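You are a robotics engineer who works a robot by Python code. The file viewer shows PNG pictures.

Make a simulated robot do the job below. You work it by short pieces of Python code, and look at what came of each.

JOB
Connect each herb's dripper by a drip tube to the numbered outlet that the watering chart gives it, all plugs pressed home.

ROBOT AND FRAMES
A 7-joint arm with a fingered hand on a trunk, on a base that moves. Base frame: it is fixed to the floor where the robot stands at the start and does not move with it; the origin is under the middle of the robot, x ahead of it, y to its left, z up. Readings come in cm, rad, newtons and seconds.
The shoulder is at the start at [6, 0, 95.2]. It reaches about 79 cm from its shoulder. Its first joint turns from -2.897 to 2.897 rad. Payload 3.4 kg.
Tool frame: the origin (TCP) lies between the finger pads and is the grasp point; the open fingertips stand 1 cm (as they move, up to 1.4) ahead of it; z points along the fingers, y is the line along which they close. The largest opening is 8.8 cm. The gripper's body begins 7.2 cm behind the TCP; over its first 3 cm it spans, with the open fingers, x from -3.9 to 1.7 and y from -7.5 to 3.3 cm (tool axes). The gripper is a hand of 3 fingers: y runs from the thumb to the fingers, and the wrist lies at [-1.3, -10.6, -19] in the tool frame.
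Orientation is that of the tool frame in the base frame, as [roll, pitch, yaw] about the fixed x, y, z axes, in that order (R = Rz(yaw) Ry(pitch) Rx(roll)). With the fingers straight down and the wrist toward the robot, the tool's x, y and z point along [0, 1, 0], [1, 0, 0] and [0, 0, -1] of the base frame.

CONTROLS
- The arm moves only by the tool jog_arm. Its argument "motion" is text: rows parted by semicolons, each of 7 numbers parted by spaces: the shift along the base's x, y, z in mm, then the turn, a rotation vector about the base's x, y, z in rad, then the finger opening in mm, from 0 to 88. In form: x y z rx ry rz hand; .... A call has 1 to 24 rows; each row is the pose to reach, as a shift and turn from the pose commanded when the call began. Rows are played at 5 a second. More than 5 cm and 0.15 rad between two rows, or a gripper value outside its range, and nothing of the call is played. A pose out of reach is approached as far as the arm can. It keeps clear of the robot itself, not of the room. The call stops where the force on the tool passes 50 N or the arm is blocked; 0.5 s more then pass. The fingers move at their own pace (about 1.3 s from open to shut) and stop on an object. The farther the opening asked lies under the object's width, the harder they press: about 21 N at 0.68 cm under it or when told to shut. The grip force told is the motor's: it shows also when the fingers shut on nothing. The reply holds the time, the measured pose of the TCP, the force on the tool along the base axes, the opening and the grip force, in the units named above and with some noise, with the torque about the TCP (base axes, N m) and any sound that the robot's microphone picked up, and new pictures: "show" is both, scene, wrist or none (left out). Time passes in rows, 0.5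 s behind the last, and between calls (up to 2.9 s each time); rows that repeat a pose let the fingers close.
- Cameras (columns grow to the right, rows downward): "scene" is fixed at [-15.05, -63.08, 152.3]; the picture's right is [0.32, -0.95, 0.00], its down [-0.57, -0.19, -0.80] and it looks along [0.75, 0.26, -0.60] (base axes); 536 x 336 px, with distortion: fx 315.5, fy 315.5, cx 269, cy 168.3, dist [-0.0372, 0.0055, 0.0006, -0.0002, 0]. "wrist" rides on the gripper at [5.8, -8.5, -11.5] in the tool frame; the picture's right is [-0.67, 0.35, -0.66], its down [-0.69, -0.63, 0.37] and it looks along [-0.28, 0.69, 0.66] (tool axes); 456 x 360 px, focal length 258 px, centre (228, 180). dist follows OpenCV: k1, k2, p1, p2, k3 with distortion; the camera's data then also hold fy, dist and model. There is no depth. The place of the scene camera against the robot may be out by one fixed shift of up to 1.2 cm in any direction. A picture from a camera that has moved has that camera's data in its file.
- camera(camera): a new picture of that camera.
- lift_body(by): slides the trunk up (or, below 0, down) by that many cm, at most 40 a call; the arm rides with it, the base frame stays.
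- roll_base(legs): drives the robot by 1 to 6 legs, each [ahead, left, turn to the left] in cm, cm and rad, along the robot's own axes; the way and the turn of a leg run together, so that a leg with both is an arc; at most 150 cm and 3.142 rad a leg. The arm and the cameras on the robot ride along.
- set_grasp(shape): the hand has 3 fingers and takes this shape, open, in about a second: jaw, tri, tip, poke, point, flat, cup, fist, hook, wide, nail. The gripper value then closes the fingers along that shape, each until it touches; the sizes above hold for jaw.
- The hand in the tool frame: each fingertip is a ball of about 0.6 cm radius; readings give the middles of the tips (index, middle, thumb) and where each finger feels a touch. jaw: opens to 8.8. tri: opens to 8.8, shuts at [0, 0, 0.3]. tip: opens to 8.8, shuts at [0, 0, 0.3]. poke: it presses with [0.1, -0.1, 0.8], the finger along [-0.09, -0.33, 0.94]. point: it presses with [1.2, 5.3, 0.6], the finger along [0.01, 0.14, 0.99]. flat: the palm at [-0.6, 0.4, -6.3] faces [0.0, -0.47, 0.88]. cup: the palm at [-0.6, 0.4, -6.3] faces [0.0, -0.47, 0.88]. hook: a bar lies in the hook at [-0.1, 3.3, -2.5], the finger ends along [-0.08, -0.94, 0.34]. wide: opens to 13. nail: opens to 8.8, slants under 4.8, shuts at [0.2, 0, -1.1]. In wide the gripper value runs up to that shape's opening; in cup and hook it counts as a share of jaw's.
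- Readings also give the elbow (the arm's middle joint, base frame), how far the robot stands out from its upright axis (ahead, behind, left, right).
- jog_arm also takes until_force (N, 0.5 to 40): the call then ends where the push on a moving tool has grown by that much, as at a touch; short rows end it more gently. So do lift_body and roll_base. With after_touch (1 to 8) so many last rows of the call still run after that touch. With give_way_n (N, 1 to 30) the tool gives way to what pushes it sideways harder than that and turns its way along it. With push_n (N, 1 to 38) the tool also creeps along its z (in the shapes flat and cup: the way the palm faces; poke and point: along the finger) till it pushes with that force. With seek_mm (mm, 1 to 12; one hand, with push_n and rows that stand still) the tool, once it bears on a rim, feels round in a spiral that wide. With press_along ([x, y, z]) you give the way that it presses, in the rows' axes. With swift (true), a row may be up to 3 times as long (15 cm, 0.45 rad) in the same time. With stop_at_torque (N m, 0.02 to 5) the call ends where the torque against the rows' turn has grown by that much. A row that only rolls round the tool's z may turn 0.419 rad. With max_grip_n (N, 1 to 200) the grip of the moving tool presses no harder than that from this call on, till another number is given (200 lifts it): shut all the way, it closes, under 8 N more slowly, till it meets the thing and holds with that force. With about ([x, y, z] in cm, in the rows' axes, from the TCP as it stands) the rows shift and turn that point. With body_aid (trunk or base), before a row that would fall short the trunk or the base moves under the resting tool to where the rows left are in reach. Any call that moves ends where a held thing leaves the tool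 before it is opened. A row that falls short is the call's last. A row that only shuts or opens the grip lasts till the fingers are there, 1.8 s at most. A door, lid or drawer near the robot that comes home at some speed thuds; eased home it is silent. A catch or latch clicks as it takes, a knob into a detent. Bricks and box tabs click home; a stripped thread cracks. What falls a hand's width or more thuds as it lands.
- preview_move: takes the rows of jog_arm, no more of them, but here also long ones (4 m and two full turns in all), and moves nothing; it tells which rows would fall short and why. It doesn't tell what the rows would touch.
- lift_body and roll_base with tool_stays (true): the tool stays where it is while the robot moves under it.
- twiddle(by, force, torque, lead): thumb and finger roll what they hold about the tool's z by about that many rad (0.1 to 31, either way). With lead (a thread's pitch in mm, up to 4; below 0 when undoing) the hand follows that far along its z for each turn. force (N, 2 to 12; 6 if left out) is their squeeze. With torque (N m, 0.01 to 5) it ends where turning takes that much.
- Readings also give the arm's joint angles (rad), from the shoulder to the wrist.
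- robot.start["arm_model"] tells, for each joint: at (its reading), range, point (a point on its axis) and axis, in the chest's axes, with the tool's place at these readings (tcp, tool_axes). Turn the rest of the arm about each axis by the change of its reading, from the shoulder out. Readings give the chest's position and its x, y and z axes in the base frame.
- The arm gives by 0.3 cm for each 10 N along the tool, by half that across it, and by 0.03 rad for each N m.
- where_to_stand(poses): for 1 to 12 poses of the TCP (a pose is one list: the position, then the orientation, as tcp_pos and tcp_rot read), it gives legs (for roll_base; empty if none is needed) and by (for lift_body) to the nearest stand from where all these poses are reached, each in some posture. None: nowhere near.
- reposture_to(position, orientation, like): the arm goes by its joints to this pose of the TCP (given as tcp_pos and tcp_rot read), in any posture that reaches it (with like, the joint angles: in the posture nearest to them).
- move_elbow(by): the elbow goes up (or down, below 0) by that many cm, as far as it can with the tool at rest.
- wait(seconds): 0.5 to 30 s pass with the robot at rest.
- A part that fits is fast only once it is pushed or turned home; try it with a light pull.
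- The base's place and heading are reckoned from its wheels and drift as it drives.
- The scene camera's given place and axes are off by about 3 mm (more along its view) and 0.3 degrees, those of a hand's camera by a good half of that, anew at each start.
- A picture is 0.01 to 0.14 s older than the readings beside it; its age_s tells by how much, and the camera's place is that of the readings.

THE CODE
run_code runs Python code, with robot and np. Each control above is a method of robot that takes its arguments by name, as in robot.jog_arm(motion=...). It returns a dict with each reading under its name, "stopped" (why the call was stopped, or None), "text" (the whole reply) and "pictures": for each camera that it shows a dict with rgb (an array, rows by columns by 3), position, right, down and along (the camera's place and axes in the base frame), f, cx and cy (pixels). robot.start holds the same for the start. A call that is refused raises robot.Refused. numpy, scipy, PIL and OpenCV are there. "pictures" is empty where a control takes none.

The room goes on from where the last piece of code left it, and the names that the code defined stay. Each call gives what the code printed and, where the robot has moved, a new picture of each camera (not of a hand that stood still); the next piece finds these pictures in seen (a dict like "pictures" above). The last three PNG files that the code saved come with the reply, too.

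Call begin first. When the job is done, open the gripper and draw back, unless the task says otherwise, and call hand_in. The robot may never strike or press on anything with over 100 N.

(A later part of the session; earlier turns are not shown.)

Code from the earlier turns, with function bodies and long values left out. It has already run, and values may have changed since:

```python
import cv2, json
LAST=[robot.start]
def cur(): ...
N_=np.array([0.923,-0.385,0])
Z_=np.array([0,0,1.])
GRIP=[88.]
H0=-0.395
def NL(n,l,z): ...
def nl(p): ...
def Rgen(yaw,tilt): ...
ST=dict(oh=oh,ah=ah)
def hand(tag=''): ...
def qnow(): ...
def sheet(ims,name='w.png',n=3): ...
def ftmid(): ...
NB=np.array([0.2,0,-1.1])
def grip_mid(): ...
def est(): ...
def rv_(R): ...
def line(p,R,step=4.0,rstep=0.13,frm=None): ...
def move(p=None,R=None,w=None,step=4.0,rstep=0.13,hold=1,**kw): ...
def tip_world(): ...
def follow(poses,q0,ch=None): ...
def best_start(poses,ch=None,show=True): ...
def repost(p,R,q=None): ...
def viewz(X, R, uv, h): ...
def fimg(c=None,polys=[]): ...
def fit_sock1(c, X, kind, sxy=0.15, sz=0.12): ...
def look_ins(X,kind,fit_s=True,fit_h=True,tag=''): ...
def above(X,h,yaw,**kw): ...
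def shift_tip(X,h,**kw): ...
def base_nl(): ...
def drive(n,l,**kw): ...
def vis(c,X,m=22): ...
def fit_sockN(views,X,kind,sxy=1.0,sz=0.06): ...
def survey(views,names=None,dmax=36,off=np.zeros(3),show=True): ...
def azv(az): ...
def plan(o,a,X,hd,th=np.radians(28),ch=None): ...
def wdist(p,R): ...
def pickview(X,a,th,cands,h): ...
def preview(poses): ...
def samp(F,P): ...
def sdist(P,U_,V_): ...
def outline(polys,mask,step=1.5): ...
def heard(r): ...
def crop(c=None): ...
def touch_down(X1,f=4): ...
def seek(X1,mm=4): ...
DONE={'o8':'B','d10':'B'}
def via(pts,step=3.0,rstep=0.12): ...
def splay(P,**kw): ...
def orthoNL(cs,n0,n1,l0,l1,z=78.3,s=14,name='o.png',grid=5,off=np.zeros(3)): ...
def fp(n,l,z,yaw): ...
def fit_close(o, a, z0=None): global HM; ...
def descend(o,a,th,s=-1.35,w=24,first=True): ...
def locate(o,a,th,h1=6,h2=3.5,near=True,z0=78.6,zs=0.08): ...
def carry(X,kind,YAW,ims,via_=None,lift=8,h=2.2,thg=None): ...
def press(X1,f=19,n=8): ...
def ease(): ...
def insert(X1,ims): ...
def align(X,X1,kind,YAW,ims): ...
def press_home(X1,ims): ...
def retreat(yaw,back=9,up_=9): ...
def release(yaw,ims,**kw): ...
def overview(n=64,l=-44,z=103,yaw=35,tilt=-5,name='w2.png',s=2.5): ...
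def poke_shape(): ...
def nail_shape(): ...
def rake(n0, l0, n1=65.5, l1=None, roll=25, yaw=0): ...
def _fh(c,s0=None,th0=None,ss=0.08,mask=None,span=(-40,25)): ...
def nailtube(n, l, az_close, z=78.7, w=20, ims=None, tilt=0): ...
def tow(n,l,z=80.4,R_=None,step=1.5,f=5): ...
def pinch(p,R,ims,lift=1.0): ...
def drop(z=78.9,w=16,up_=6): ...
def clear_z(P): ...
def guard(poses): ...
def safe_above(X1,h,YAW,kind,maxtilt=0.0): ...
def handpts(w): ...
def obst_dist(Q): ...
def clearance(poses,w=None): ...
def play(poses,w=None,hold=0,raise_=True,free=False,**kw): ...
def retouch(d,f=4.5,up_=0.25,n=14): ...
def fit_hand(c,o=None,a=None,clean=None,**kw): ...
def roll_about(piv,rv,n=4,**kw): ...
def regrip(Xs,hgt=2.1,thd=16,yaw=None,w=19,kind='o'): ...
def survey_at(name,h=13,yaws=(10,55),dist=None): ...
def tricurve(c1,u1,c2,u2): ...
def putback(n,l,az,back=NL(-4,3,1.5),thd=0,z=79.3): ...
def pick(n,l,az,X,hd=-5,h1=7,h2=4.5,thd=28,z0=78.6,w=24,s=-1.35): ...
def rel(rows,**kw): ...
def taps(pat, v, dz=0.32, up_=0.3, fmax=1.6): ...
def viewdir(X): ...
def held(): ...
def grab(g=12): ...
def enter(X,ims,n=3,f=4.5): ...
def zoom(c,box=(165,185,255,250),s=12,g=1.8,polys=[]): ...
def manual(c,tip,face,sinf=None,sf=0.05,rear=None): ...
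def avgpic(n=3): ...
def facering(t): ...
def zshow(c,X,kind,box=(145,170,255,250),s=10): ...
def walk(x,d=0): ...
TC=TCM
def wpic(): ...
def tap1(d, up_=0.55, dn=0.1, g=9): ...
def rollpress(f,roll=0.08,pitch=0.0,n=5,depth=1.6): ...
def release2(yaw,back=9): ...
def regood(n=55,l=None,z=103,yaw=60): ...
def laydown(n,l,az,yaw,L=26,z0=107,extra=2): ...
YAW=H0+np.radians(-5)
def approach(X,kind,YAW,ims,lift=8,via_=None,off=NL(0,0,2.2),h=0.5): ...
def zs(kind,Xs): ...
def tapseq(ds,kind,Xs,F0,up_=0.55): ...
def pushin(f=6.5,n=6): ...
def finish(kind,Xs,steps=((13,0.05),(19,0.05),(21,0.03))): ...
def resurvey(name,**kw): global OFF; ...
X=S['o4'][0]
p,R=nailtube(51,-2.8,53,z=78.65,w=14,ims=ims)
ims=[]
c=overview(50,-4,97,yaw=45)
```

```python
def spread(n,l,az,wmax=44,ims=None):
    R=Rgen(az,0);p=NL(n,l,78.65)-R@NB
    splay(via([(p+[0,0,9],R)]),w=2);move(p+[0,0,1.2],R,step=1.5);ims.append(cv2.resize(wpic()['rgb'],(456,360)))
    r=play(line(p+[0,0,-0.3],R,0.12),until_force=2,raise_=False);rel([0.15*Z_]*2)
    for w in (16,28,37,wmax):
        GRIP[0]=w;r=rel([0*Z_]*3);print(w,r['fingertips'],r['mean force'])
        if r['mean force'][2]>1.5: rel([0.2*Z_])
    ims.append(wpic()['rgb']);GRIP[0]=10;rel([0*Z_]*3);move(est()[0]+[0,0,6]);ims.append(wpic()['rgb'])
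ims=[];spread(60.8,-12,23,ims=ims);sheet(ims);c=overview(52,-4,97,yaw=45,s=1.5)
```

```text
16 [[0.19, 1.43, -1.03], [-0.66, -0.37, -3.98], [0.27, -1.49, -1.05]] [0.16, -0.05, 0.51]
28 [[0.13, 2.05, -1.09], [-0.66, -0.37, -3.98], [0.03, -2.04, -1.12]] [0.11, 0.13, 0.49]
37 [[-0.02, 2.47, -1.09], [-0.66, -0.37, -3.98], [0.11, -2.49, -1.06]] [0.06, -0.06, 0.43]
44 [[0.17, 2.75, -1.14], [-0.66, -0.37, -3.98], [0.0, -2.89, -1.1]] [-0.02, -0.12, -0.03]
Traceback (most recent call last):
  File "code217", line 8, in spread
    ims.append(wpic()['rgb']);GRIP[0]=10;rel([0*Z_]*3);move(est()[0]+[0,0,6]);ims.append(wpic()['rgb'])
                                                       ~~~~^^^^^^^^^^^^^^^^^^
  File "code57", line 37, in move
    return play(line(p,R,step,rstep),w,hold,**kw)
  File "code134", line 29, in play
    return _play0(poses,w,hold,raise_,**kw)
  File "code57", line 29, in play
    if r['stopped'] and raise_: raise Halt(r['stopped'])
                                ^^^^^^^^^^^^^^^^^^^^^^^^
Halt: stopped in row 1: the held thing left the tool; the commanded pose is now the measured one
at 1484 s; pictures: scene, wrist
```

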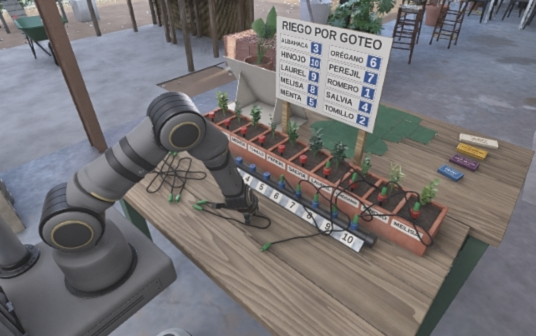

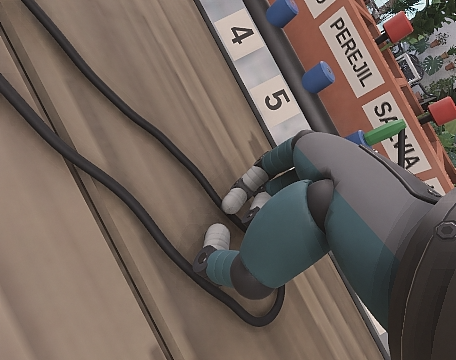

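```python
hand();move(est()[0]+[0,0,6]);sheet(ims+[wpic()['rgb']]);c=overview(52,-4,97,yaw=45,s=1.5)
```

```text
z 77.98 w 1.15 g 0.1 tips [[0.21, 1.2, -1.0], [-0.68, -0.42, -4.13], [0.35, -1.18, -1.25]] touch None mF None
[66.06 39.41 78.65] az 42 93 len 4.3
[66.51 37.02 78.65] az 45 100 len 4.2
[48.69 14.92 78.65] az -130 404 len 5.0
[50.32 13.12 78.65] az 39 353 len 4.4
[52.09  4.29 78.65] az 108 368 len 4.1
[54.62  5.36 78.65] az 148 314 len 4.2
at 1487 s; pictures: scene, wrist, w.png, w2.png
```

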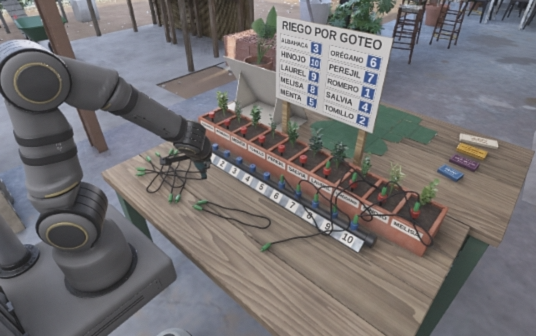

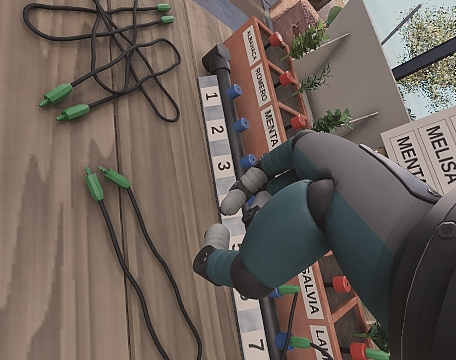

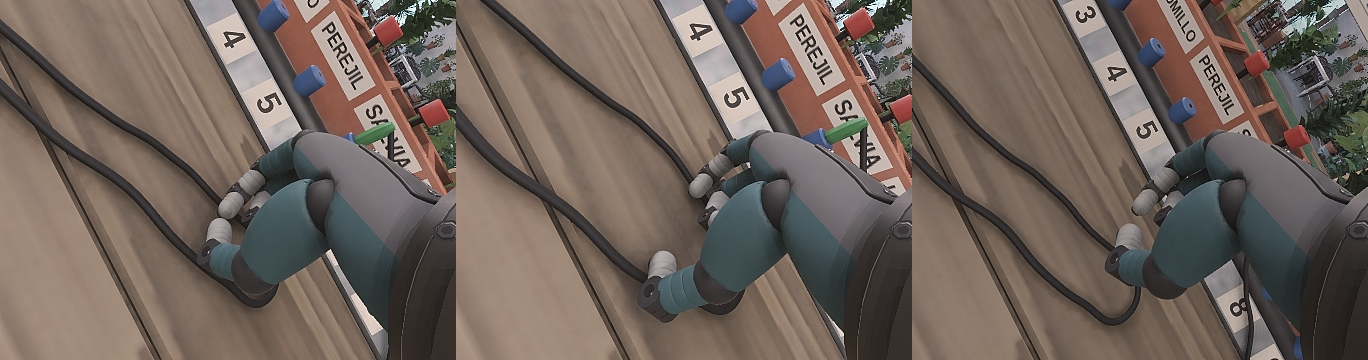

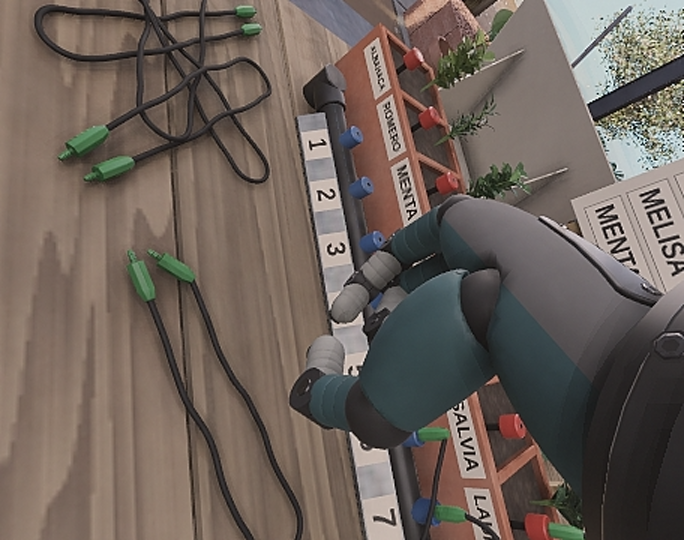

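```python
ims=pick(52.1,4.3,108,X,w=18,s=-1.5);print(qnow());sheet(ims)
```

```text
plan 0.27148501366925726 [-0.02  0.71  0.    2.29 -0.96 -0.7   0.89] (np.float64(0.28), np.float64(0.24), array([-0.29,  1.11, -0.33,  1.59, -0.62, -0.99, -0.77]))
now [ 0.63 -0.01  0.55  2.41 -2.04 -0.48  1.32]
plug [51.88  5.41 78.53] az 109 pitch 0.03 e 0.029
Traceback (most recent call last):
  File "code95", line 15, in descend
    move(p+[0,0,0.7],R,step=1.0,hold=1,until_force=5)
    ~~~~^^^^^^^^^^^^^^^^^^^^^^^^^^^^^^^^^^^^^^^^^^^^^
  File "code57", line 37, in move
    return play(line(p,R,step,rstep),w,hold,**kw)
  File "code134", line 29, in play
    return _play0(poses,w,hold,raise_,**kw)
  File "code57", line 29, in play
    if r['stopped'] and raise_: raise Halt(r['stopped'])
                                ^^^^^^^^^^^^^^^^^^^^^^^^
Halt: stopped in row 3: the force on the tool changed by as much as was asked; the commanded pose now lies on the row's line, as far along as the tool got
at 1494 s; pictures: scene, wrist
```

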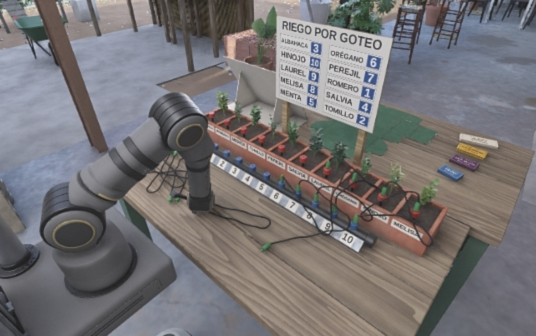

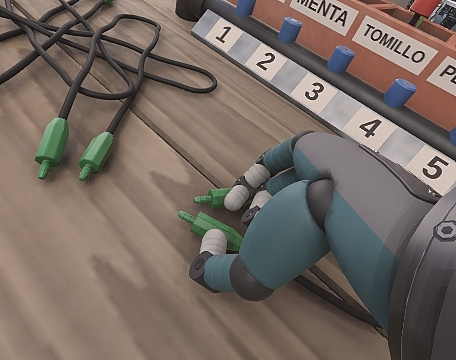

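```python
hand();c=avgpic(1);sheet([zoom(c,(160,165,270,275),7,1.3)]);print(nl(cur()[0]+cur()[1]@ftmid()))
```

```text
z 78.52 w 1.82 g 0.0 tips [[0.2, 1.47, -1.06], [-0.81, -0.25, -4.01], [0.29, -1.57, -1.08]] touch [[-0.33, 2.93, -1.39], None, None] mF None
[52.5   4.15 79.58]
at 1494 s; pictures: w.png
```

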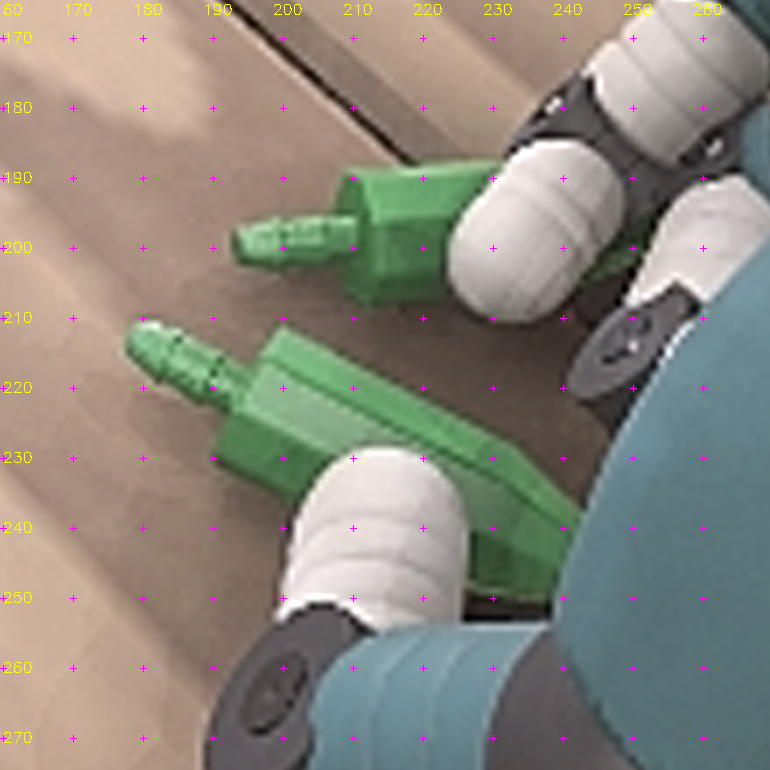

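```python
move(est()[0]+[0,0,8]);c=overview(56,-10,96,yaw=45,s=1.5);o=orthoNL([c],46,72,-24,10,z=78.3,s=22,name='o.png')
```

```text
[48.87 15.18 78.65] az 57 460 len 4.3
[50.4  13.07 78.65] az 39 445 len 4.4
[52.11  4.28 78.65] az 107 438 len 4.1
[54.66  5.3  78.65] az 146 380 len 4.1
at 1497 s; pictures: scene, wrist, w2.png, o.png
```

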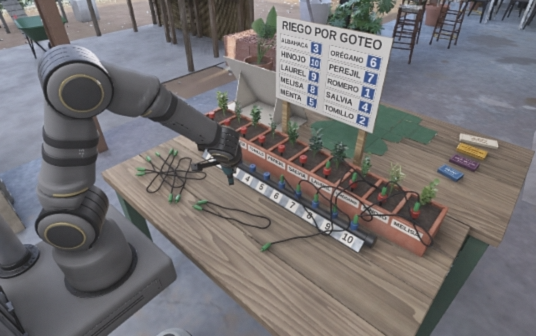

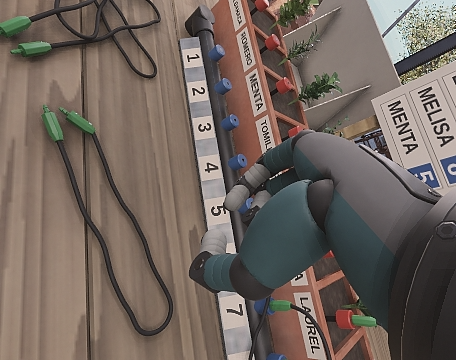

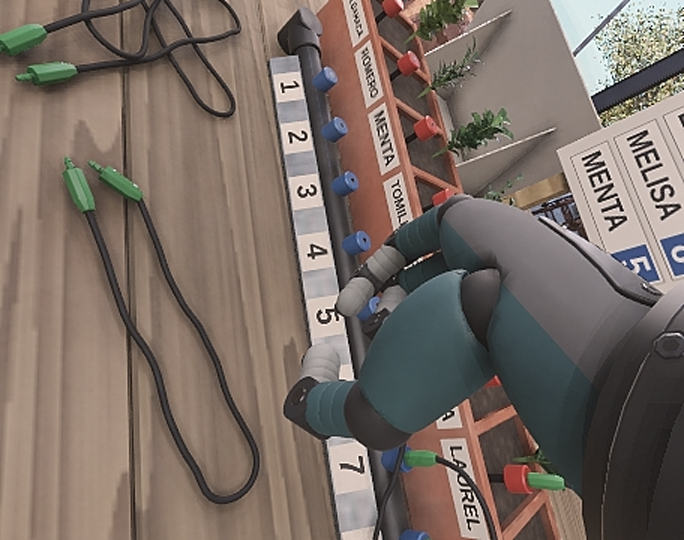

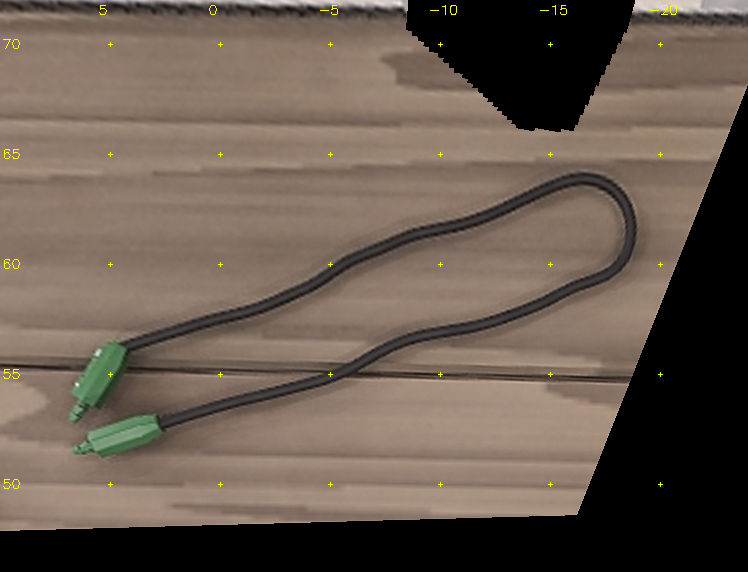

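```python
def spread(n,l,az,ws=(16,30,42,48,53),ims=None):
    R=Rgen(az,0);p=NL(n,l,78.65)-R@NB
    splay(via([(p+[0,0,9],R)]),w=2);move(p+[0,0,1.2],R,step=1.5);ims.append(wpic()['rgb'])
    r=play(line(p+[0,0,-0.3],R,0.12),until_force=2,raise_=False);rel([0.15*Z_]*2)
    for w in ws:
        GRIP[0]=w;r=rel([0*Z_]*3);print(w,r['fingertips'],r['mean force'])
        if r['mean force'][2]>1.5: rel([0.2*Z_])
    rel([0*Z_]*8);ims.append(wpic()['rgb']);GRIP[0]=30;rel([0*Z_]*2,);move(est()[0]+[0,0,7],raise_=False);ims.append(wpic()['rgb'])
ims=[];spread(61,-15,17,ims=ims);sheet(ims);c=overview(54,-4,97,yaw=45,s=1.5)
```

```text
16 [[0.22, 1.44, -1.03], [-0.69, -0.24, -4.06], [0.21, -1.38, -1.08]] [0.28, -0.04, 0.56]
30 [[0.07, 2.12, -1.09], [-0.69, -0.24, -4.06], [0.04, -2.17, -1.21]] [0.15, 0.04, 0.32]
42 [[0.07, 2.36, -1.11], [-0.76, -0.24, -4.53], [0.07, -2.38, -1.22]] [0.14, 0.0, 0.66]
48 [[0.0, 3.12, -1.09], [-0.76, -0.36, -4.07], [-0.07, -3.0, -1.08]] [-0.01, 0.24, 0.52]
53 [[-0.02, 3.18, -0.61], [-0.76, -0.36, -4.07], [0.1, -3.43, -0.81]] [-1.22, -0.07, 4.76]
[66.03 39.12 78.65] az 41 78 len 4.3
[66.46 36.94 78.65] az 44 103 len 4.0
[48.64 14.85 78.65] az -129 469 len 4.9
[50.31 13.05 78.65] az -141 403 len 4.5
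[60.04  5.41 78.65] az -171 238 len 4.3
[47.43  2.25 78.65] az 120 636 len 4.2
at 1520 s; pictures: scene, wrist, w.png, w2.png
```

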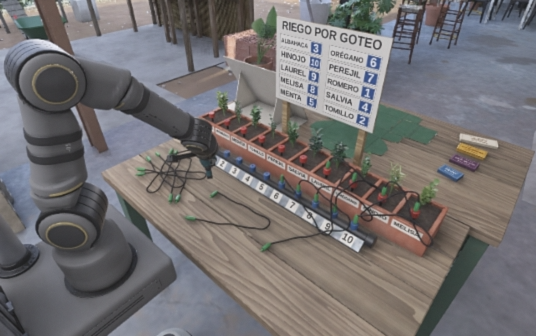

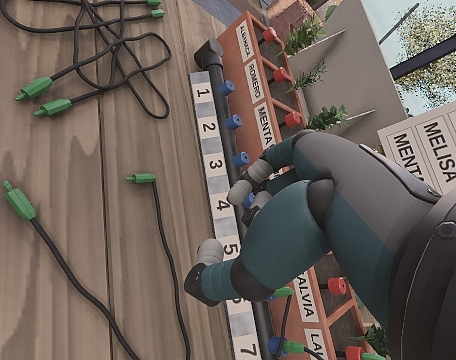

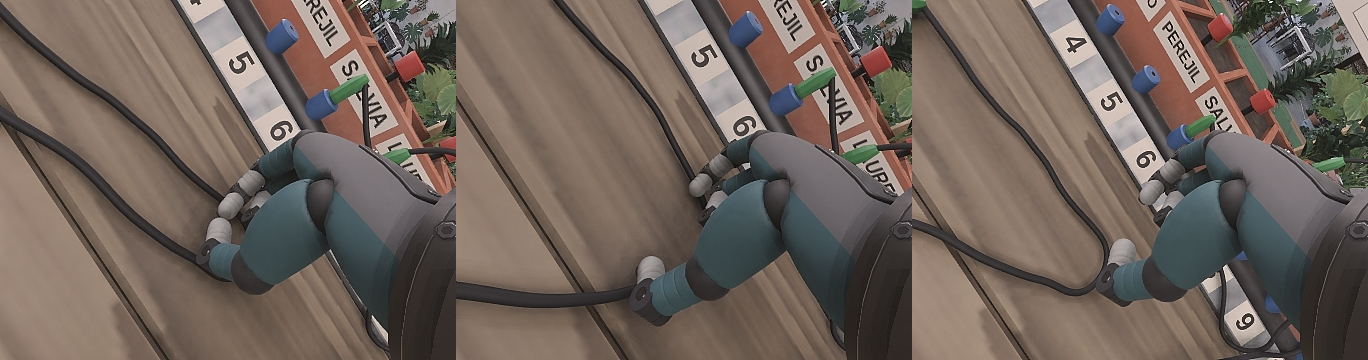

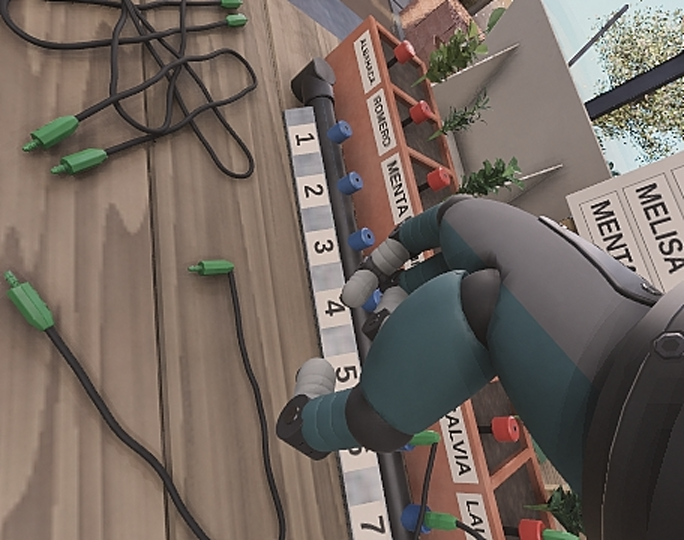

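```python
ims=pick(60.0,5.4,-171,X,s=-1.5);print(qnow());sheet(ims)
```

```text
plan 0.31585382955466057 [ 0.16  1.46  0.63  0.79 -0.    1.45 -1.46] (np.float64(0.46), np.float64(0.4), array([ 0.8 ,  1.58,  1.08,  1.6 , -0.67, -0.25, -2.15]))
now [ 0.64  0.07  0.57  2.34 -2.09 -0.45  1.35]
plug [58.93  5.27 78.58] az -173 pitch -0.02 e 0.021
close fit d [0.07 0.03 0.  ] e 0.014
down: tips z 78.81 touch None F [-0.6, 0.6, -0.2] True
every row is in reach
[-0.11  1.54 -0.07  0.61 -2.44 -1.52  1.48]
at 1530 s; pictures: scene, wrist, w.png
```

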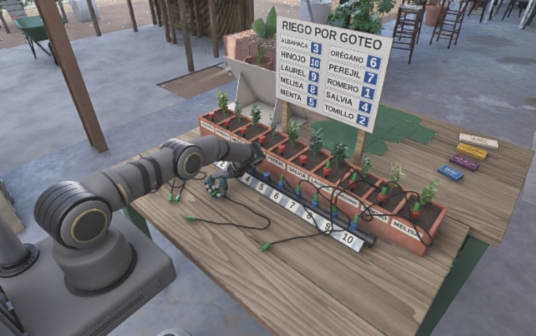

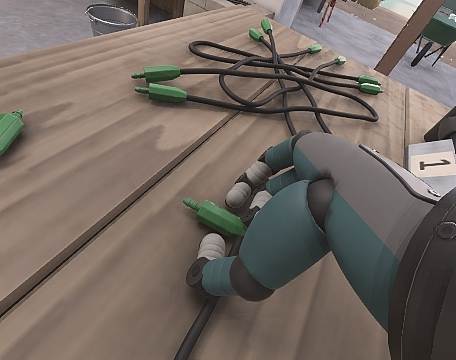

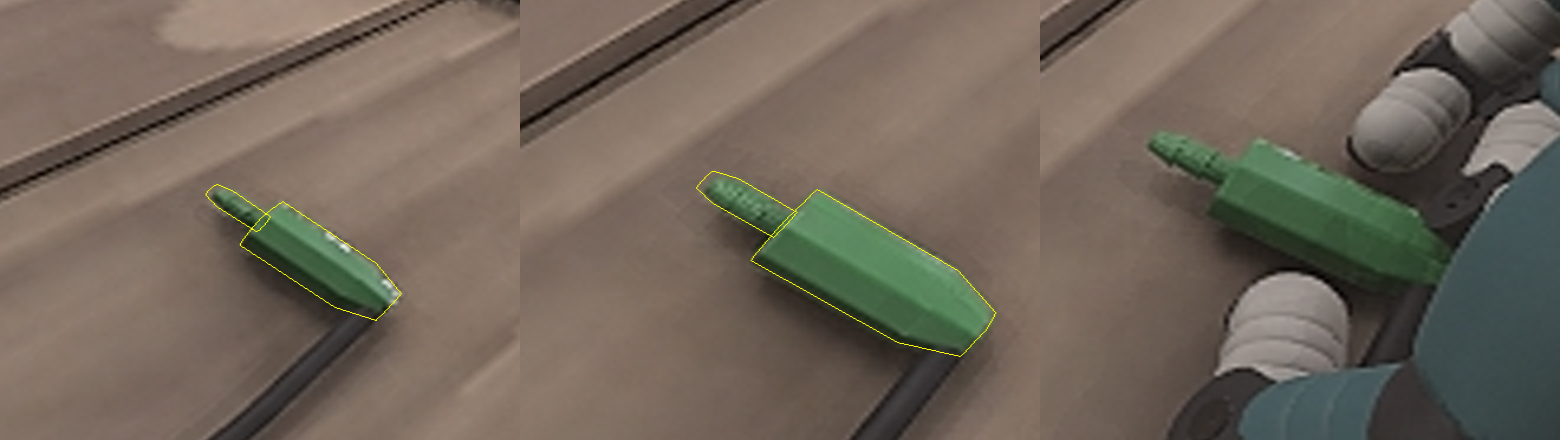

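```python
ims=[];rel([-0.1*Z_])
try:
    ims.append(grab());X2=approach(X,'o',YAW,ims,via_=-3*N_)
    v=viewdir(X);u=np.cross(Z_,v);t,aw=tip_world()
    if np.linalg.norm(aw[:2])<0.13:
        z0=zs('o',X2);dep=enter(X2-0.25*v+0.06*u,[],f=4.5);hand();sheet([z0,zs('o',X2)],'z.png')
finally: sheet(ims)
```

```text
shut w 0.71 g 3.4 [[0.19, 0.58, -0.91], None, [0.22, -0.89, -1.1]]
lift th 18.0 ay -0.05 e 0.325 off -0.03 s -1.37 w 0.62 g 5.8 tip px [181.76 198.72]
 t1538 th 20.9 ay -0.01 e 0.380 s -1.31| dsock [-0.01 -0.   -0.03] 0.01 | tip-sock [0.12 0.23 2.29] tilt [0.05 0.04] w 0.54 g 5.4
 t1540 th 16.6 ay -0.05 e 0.379 s -1.29| dsock [-0.04  0.05 -0.05] 0.01 | tip-sock [-0.28 -0.28  0.62] tilt [-0.08 -0.03] w 0.54 g 5.4
 z 87.09 w 0.54 g 5.4 tips [[0.33, 0.68, -0.94], [-0.69, -0.15, -4.88], [0.2, -1.14, -1.22]] touch [[0.23, 0.38, -1.08], None, [0.19, -0.81, -1.09]] mF [0.28, 0.28, 0.0]
touch: depth -0.03 F [-0.8, -0.3, 2.8] g 7.3 stopped in row 9: the force on the tool changed by []
enter: depth 0.02 F(h,y,z) 0.0 0.4 3.4 w 0.44 thumb x 0.08 []
 z 86.37 w 0.44 g 12.1 tips [[0.33, 0.68, -0.94], [-0.63, -0.25, -4.96], [0.08, -1.1, -1.17]] touch [[0.29, 0.47, -1.05], None, [0.14, -0.74, -1.1]] mF [0.22, 0.37, 3.44]
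at 1543 s; pictures: scene, wrist, z.png, w.png
```

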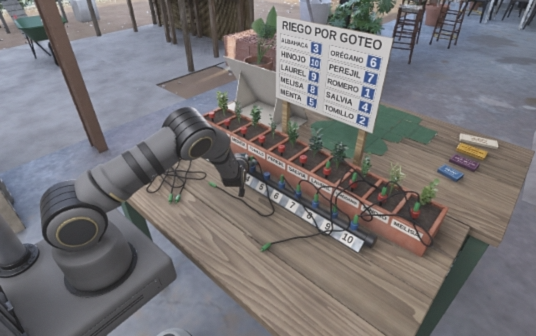

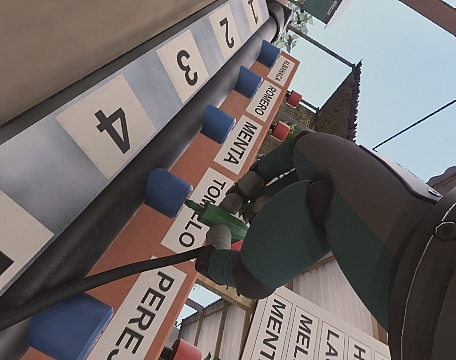

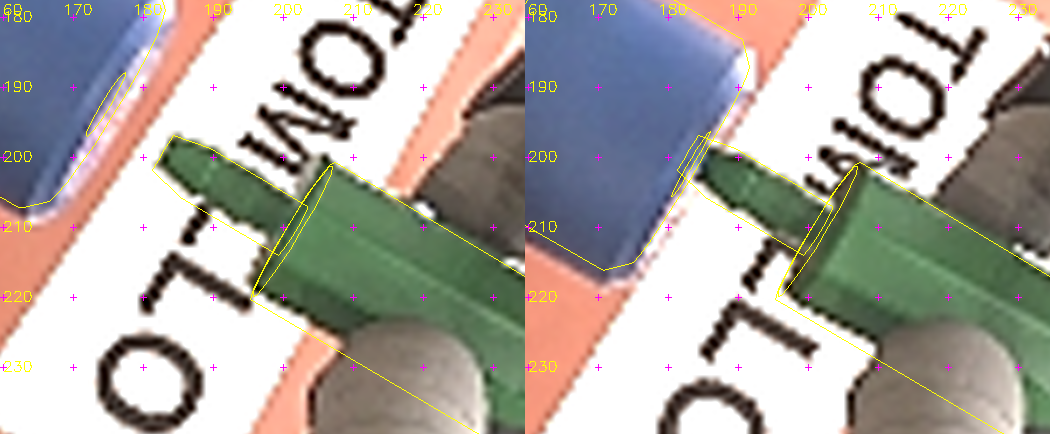

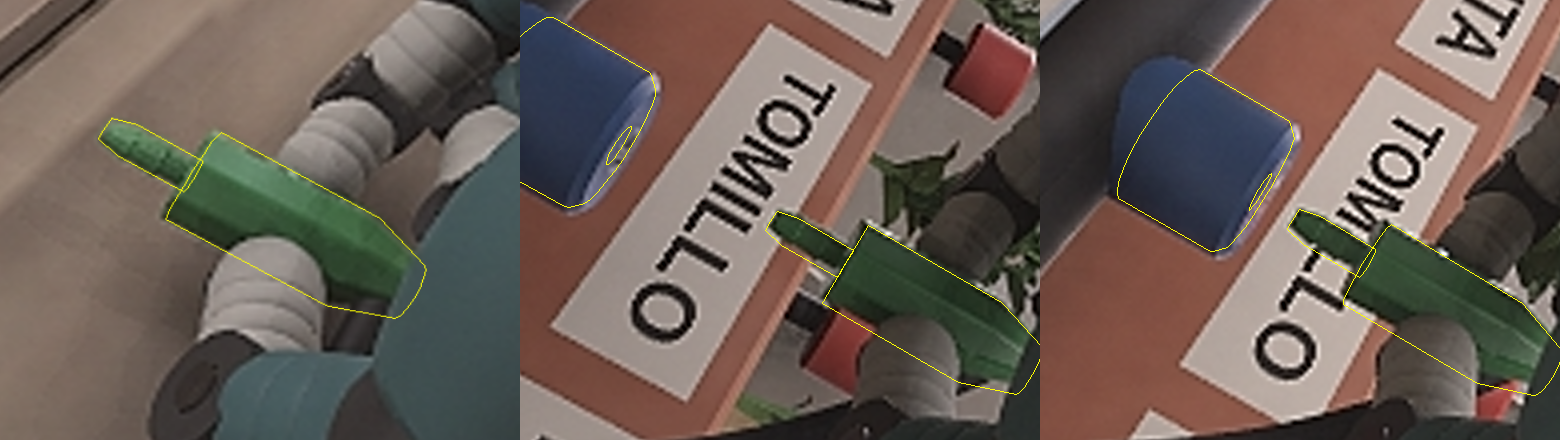

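```python
tapseq([(0.3,0.0)],'o',X2,3.4,up_=0.45)
```

```text
(0.3, 0.0) F(v,u,z) 0.7 0.6 3.4 w 0.47 x 0.33 0.11
at 1546 s; pictures: scene, wrist, w.png
```

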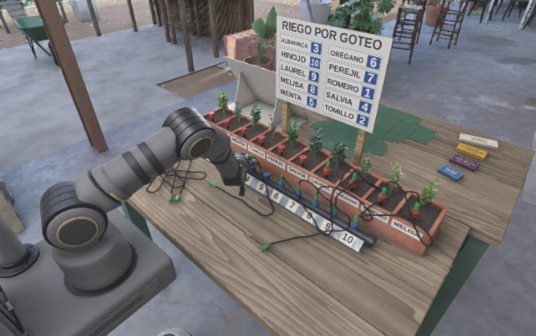

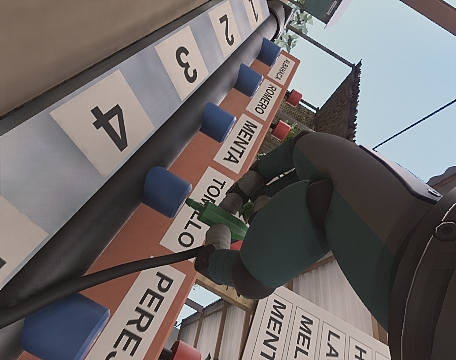

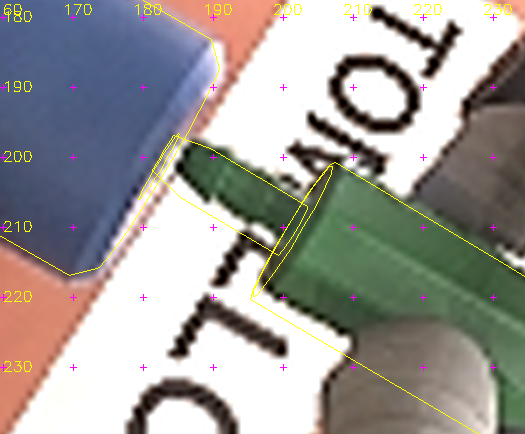

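```python
tapseq([(-0.03,-0.14)],'o',X2,3.4,up_=0.45)
```

```text
(-0.03, -0.14) F(v,u,z) -0.1 -0.1 0.5 w 0.53 x 0.33 0.18
at 1549 s; pictures: scene, wrist, w.png
```

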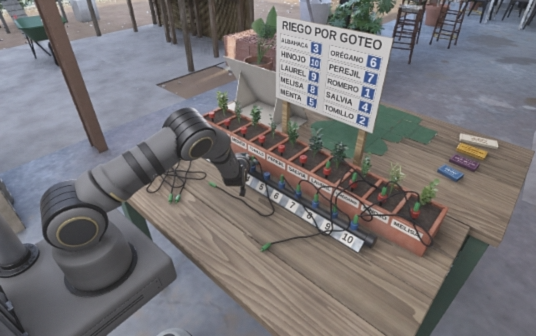

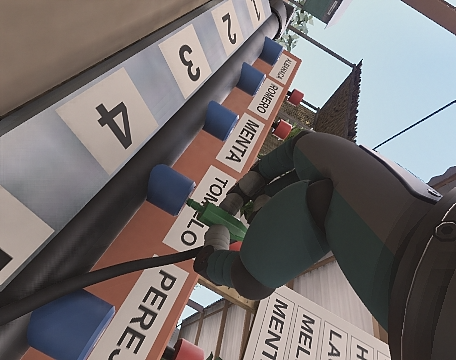

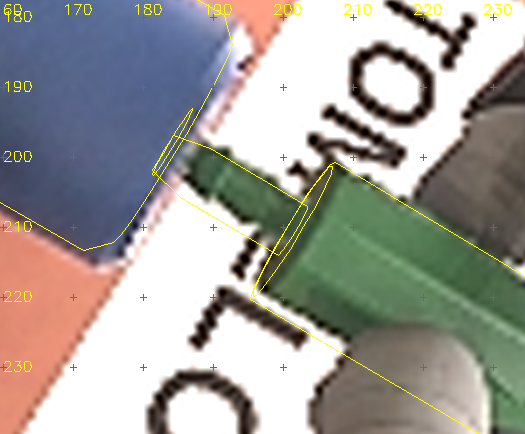

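```python
ok=pushin(6.5,8);sheet([zs('o',X2)]);print(nl(cur()[0]+cur()[1]@TC['position']))
```

```text
dz -0.27 F(v,u,z) 0.9 0.8 4.2 []
 z 86.14 w 0.41 g 13.2 tips [[0.53, 0.7, -0.87], [-0.67, -0.17, -4.86], [0.1, -0.99, -1.12]] touch [[0.48, 0.53, -1.02], None, [0.12, -0.68, -1.19]] mF [0.78, 0.95, 4.23]
[63.6  -5.73 84.79]
at 1551 s; pictures: scene, wrist, w.png
```

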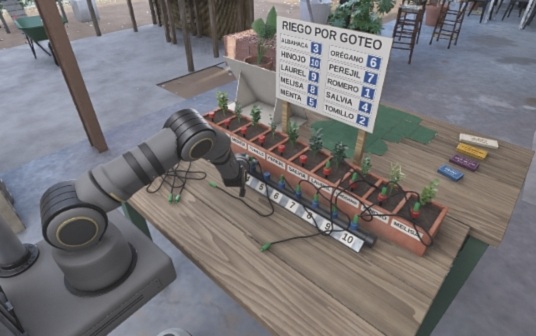

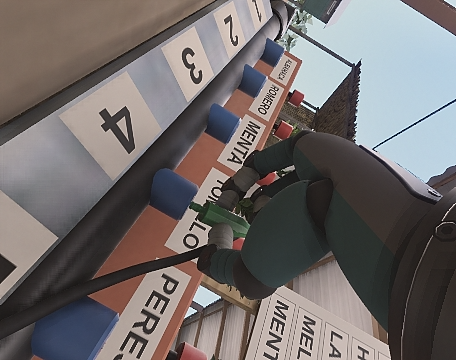

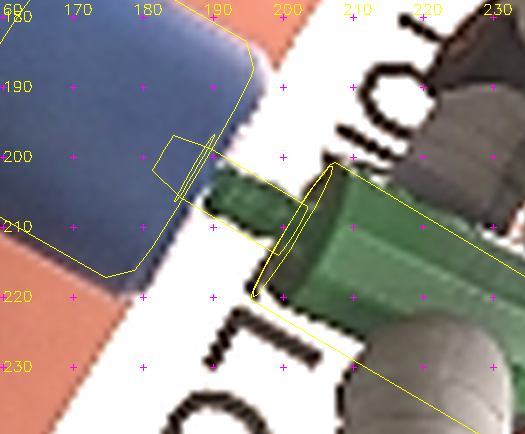

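```python
d=-0.55*azv(48);rel([0.08*Z_,0.08*Z_+d/3,0.05*Z_+2*d/3,d,d,d,d],max_grip_n=8);hand();F=np.array(LAST[0]['mean force']);print(F@v,F@u);sheet([zs('o',X2)])
```

```text
z 86.14 w 0.37 g 8.2 tips [[0.19, 0.89, -0.99], [-0.67, -0.17, -4.86], [0.04, -1.09, -1.11]] touch [[0.27, 0.48, -0.85], None, [0.14, -0.81, -1.18]] mF [1.83, 1.66, 3.54]
2.034097926492919 1.4024783867986015
at 1553 s; pictures: scene, wrist, w.png
```

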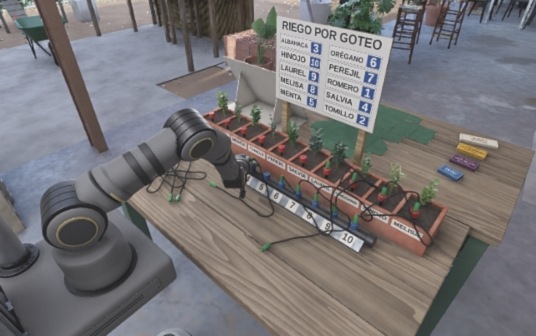

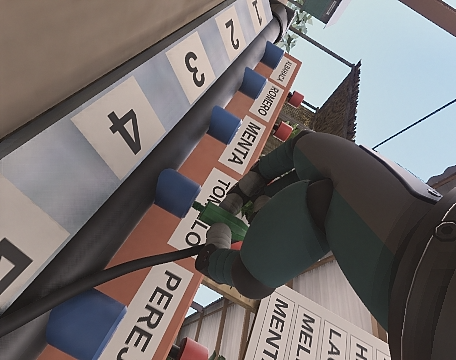

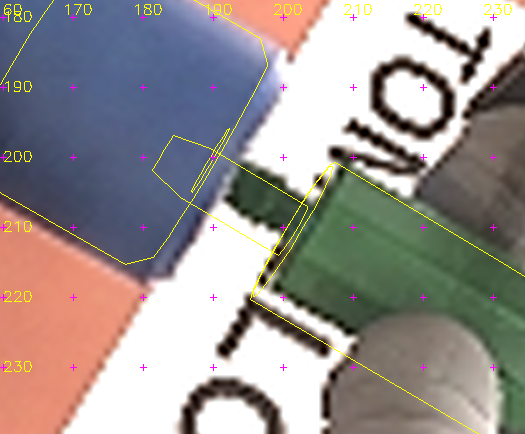

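```python
ok=rollpress(12,0.09,depth=0.3)
if not ok: ease();ok=finish('o',X2,steps=((19,0.05),(21,0.04)))
else: press(X2,17,3);sheet([zs('o',X2)])
```

```text
rollpress dz -0.41 F(h,y,z) 1.2 2.2 9.2 [] None
 z 85.73 w 0.37 g 20.6 tips [[0.31, 0.81, -0.89], [-0.67, -0.17, -4.86], [0.13, -0.97, -1.19]] touch [[0.27, 0.56, -1.01], None, [0.19, -0.53, -1.14]] mF [2.09, 1.38, 9.18]
rollpress dz -0.62 F(h,y,z) 0.2 1.7 15.8 ['heard: snap'] None
 z 85.10 w 0.39 g 21.1 tips [[0.31, 0.81, -0.89], [-0.67, -0.17, -4.86], [-0.09, -0.95, -1.25]] touch [[0.28, 0.53, -1.1], None, [0.11, -0.61, -1.13]] mF [0.97, 1.38, 15.81]
press: depth 1.36 [-0.01  0.01  0.  ] F [0.59, 1.17, 17.57] g 21.0  []
at 1559 s; pictures: scene, wrist, w.png
```

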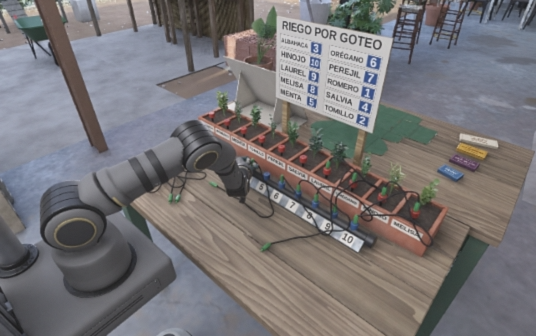

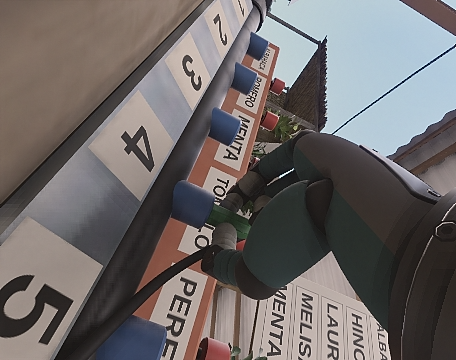

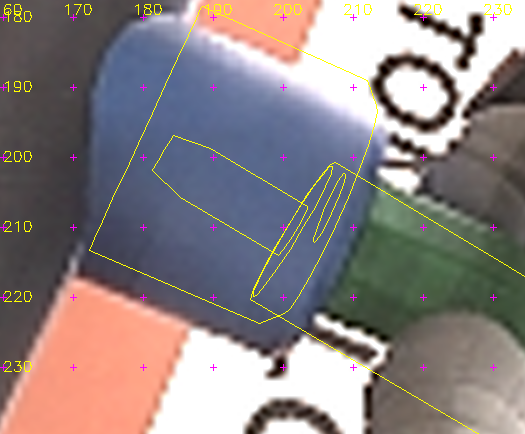

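```python
print(nl(cur()[0]+cur()[1]@grip_mid()[0]-X))
im=release2(YAW,back=6);DONE['o4']='M2'
S,ims0=survey_at('d6',h=12,yaws=(10,50));X=S['d6'][0];print(qnow())
c=overview(54,-8,100,s=2);print(qnow())
```

```text
[ 0.17 -0.22  1.23]
open 2.23 [None, [-1.11, 0.21, -1.99], None] [-1.4, 0.87, 1.81] []
retreat F [-0.52, 0.09, -0.02] []
o4 1 [75.93  1.59 84.1 ] d [-0.19  0.21  0.  ] e 0.101 r 1.07
o5 1 [75.83 -5.43 84.1 ] d [-0.16  0.2   0.  ] e 0.048 r 1.06
d5 2 [85.48 -4.46 90.37] d [-0.16 -0.22  0.02] e 0.038 r 1.21
d6 2 [ 85.25 -14.24  90.37] d [-0.23 -0.12  0.02] e 0.037 r 1.21
o7 1 [ 75.56 -19.96  84.1 ] d [-0.2 -0.3  0. ] e 0.096 r 1.06
d7 1 [ 85.07 -24.01  90.35] d [-0.25 -0.01  0.  ] e 0.022 r 1.21
[ 0.3   1.19  0.08  0.4   0.46  1.1  -1.35]
[50.65 13.39 78.65] az -133 312 len 3.4
[63.57  9.21 78.65] az 98 196 len 4.0
[ 0.42 -0.04  0.23  2.33  0.95  0.5  -1.59]
at 1575 s; pictures: scene, wrist, w2.png
```

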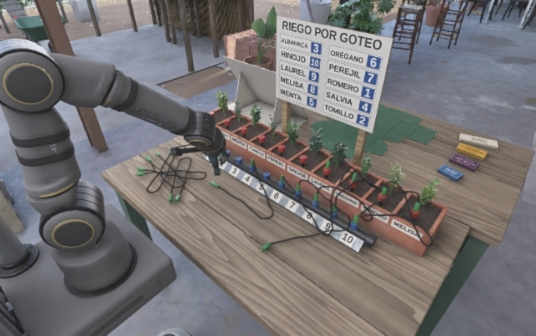

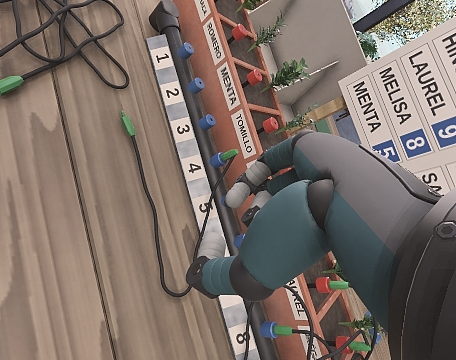

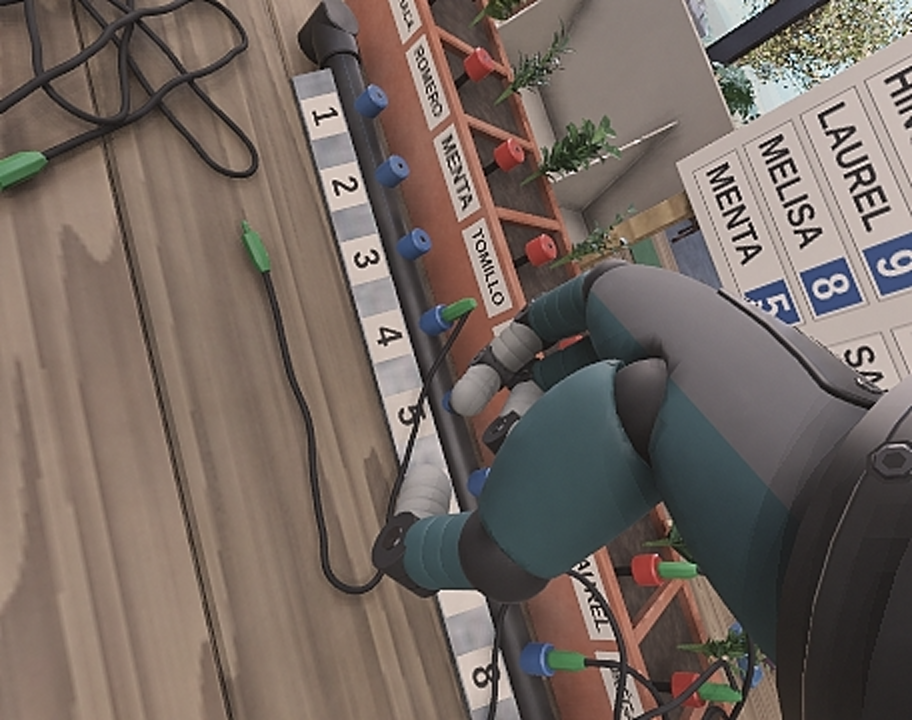

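```python
Xd5=S['d5'][0]
regood(55,-2,103,yaw=40);YAW=H0+np.radians(-22)
ims=pick(63.6,9.2,98,X,hd=-22,s=-1.5);print(qnow());sheet(ims)
```

```text
q [-0.3  -0.04 -0.33  2.21 -2.38 -0.59  1.85] 0.3584726930618638
[-0.08 -0.03 -0.11  2.2  -2.36 -0.6   1.84]
plan 0.4776152961430517 [ 0.18  0.93  0.39  1.86 -0.65 -0.3   0.69] (np.float64(0.7), np.float64(0.26), array([ 0.21,  1.12,  0.03,  1.2 , -0.94, -0.58, -0.66]))
now [-0.08 -0.03 -0.11  2.2  -2.36 -0.6   1.84]
plug [63.62 10.39 78.57] az 100 pitch 0.02 e 0.024
close fit d [-0.07 -0.02  0.  ] e 0.012
down: tips z 78.59 touch [[-0.19, 1.39, -0.49], None, [-0.2, -1.67, -0.49]] F [0.3, 0.0, 0.7] True
every row is in reach
[-0.15  1.01  0.01  1.76 -0.9  -0.51  1.13]
at 1589 s; pictures: scene, wrist, w.png
```

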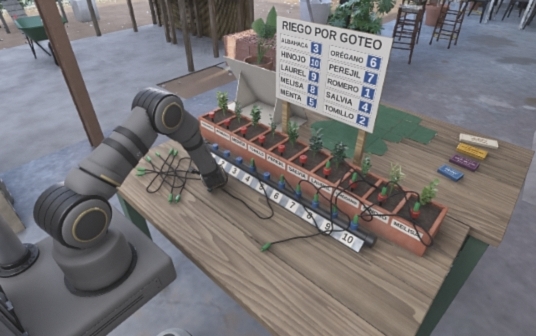

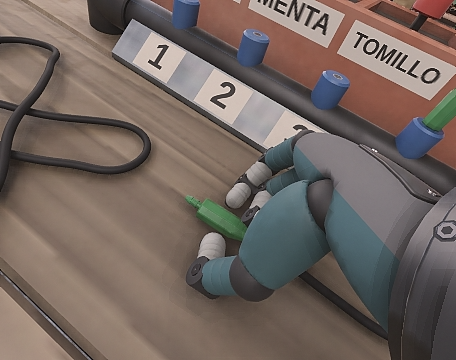

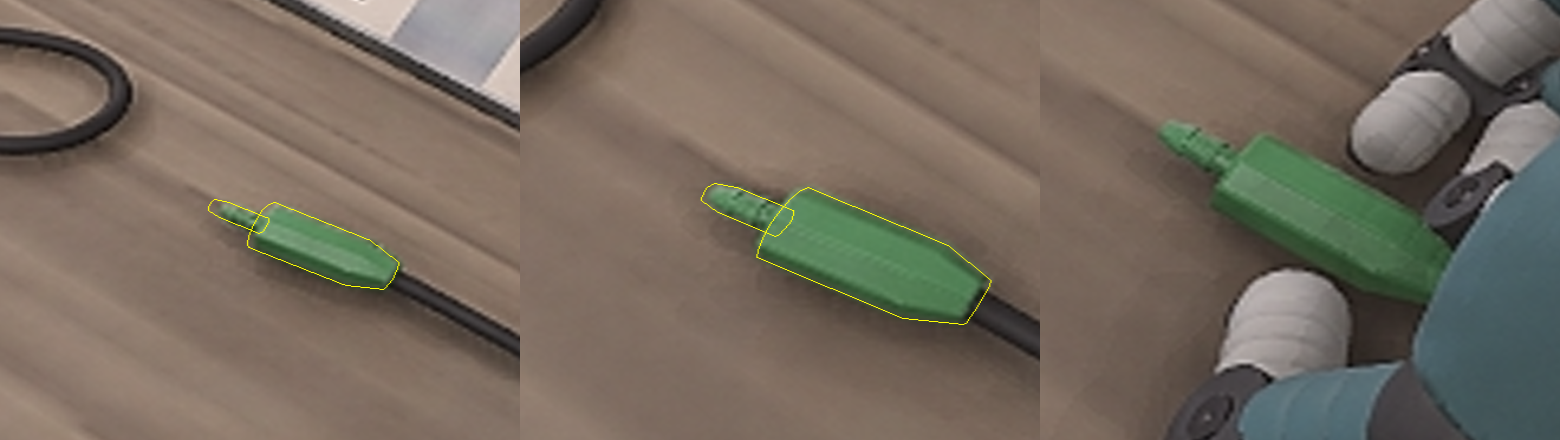

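```python
ims=[]
try:
    ims.append(grab());X2=approach(X,'d',YAW,ims,lift=14,via_=-4*N_,off=NL(-0.5,0,2.5))
    v=viewdir(X);u=np.cross(Z_,v);sheet([zshow(ST['c'],X2,'d')],'z.png')
finally: sheet(ims)
```

```text
shut w 0.71 g 2.7 [[0.19, 0.51, -0.88], None, [0.18, -0.78, -1.14]]
lift th 31.1 ay 0.04 e 0.234 off -0.01 s -1.47 w 0.61 g 5.1 tip px [180.45 202.42]
 t1597 th -0.2 ay 0.07 e 0.374 s -1.45| dsock [0.02 0.02 0.04] 0.01 | tip-sock [-1.82  0.53  2.82] tilt [-0.47  0.22] w 0.61 g 5.6
 t1600 th -5.8 ay 0.04 e 0.374 s -1.41| dsock [-0.03 -0.03  0.12] 0.02 | tip-sock [-0.19 -0.04  0.35] tilt [-0.1   0.01] w 0.61 g 6.0
 z 93.73 w 0.61 g 6.0 tips [[0.22, 0.59, -0.97], [-0.74, -0.16, -4.93], [0.32, -1.38, -1.2]] touch [[0.35, 0.38, -1.05], None, [0.36, -0.79, -1.08]] mF [0.39, 0.05, -0.17]
at 1601 s; pictures: scene, wrist, z.png, w.png
```

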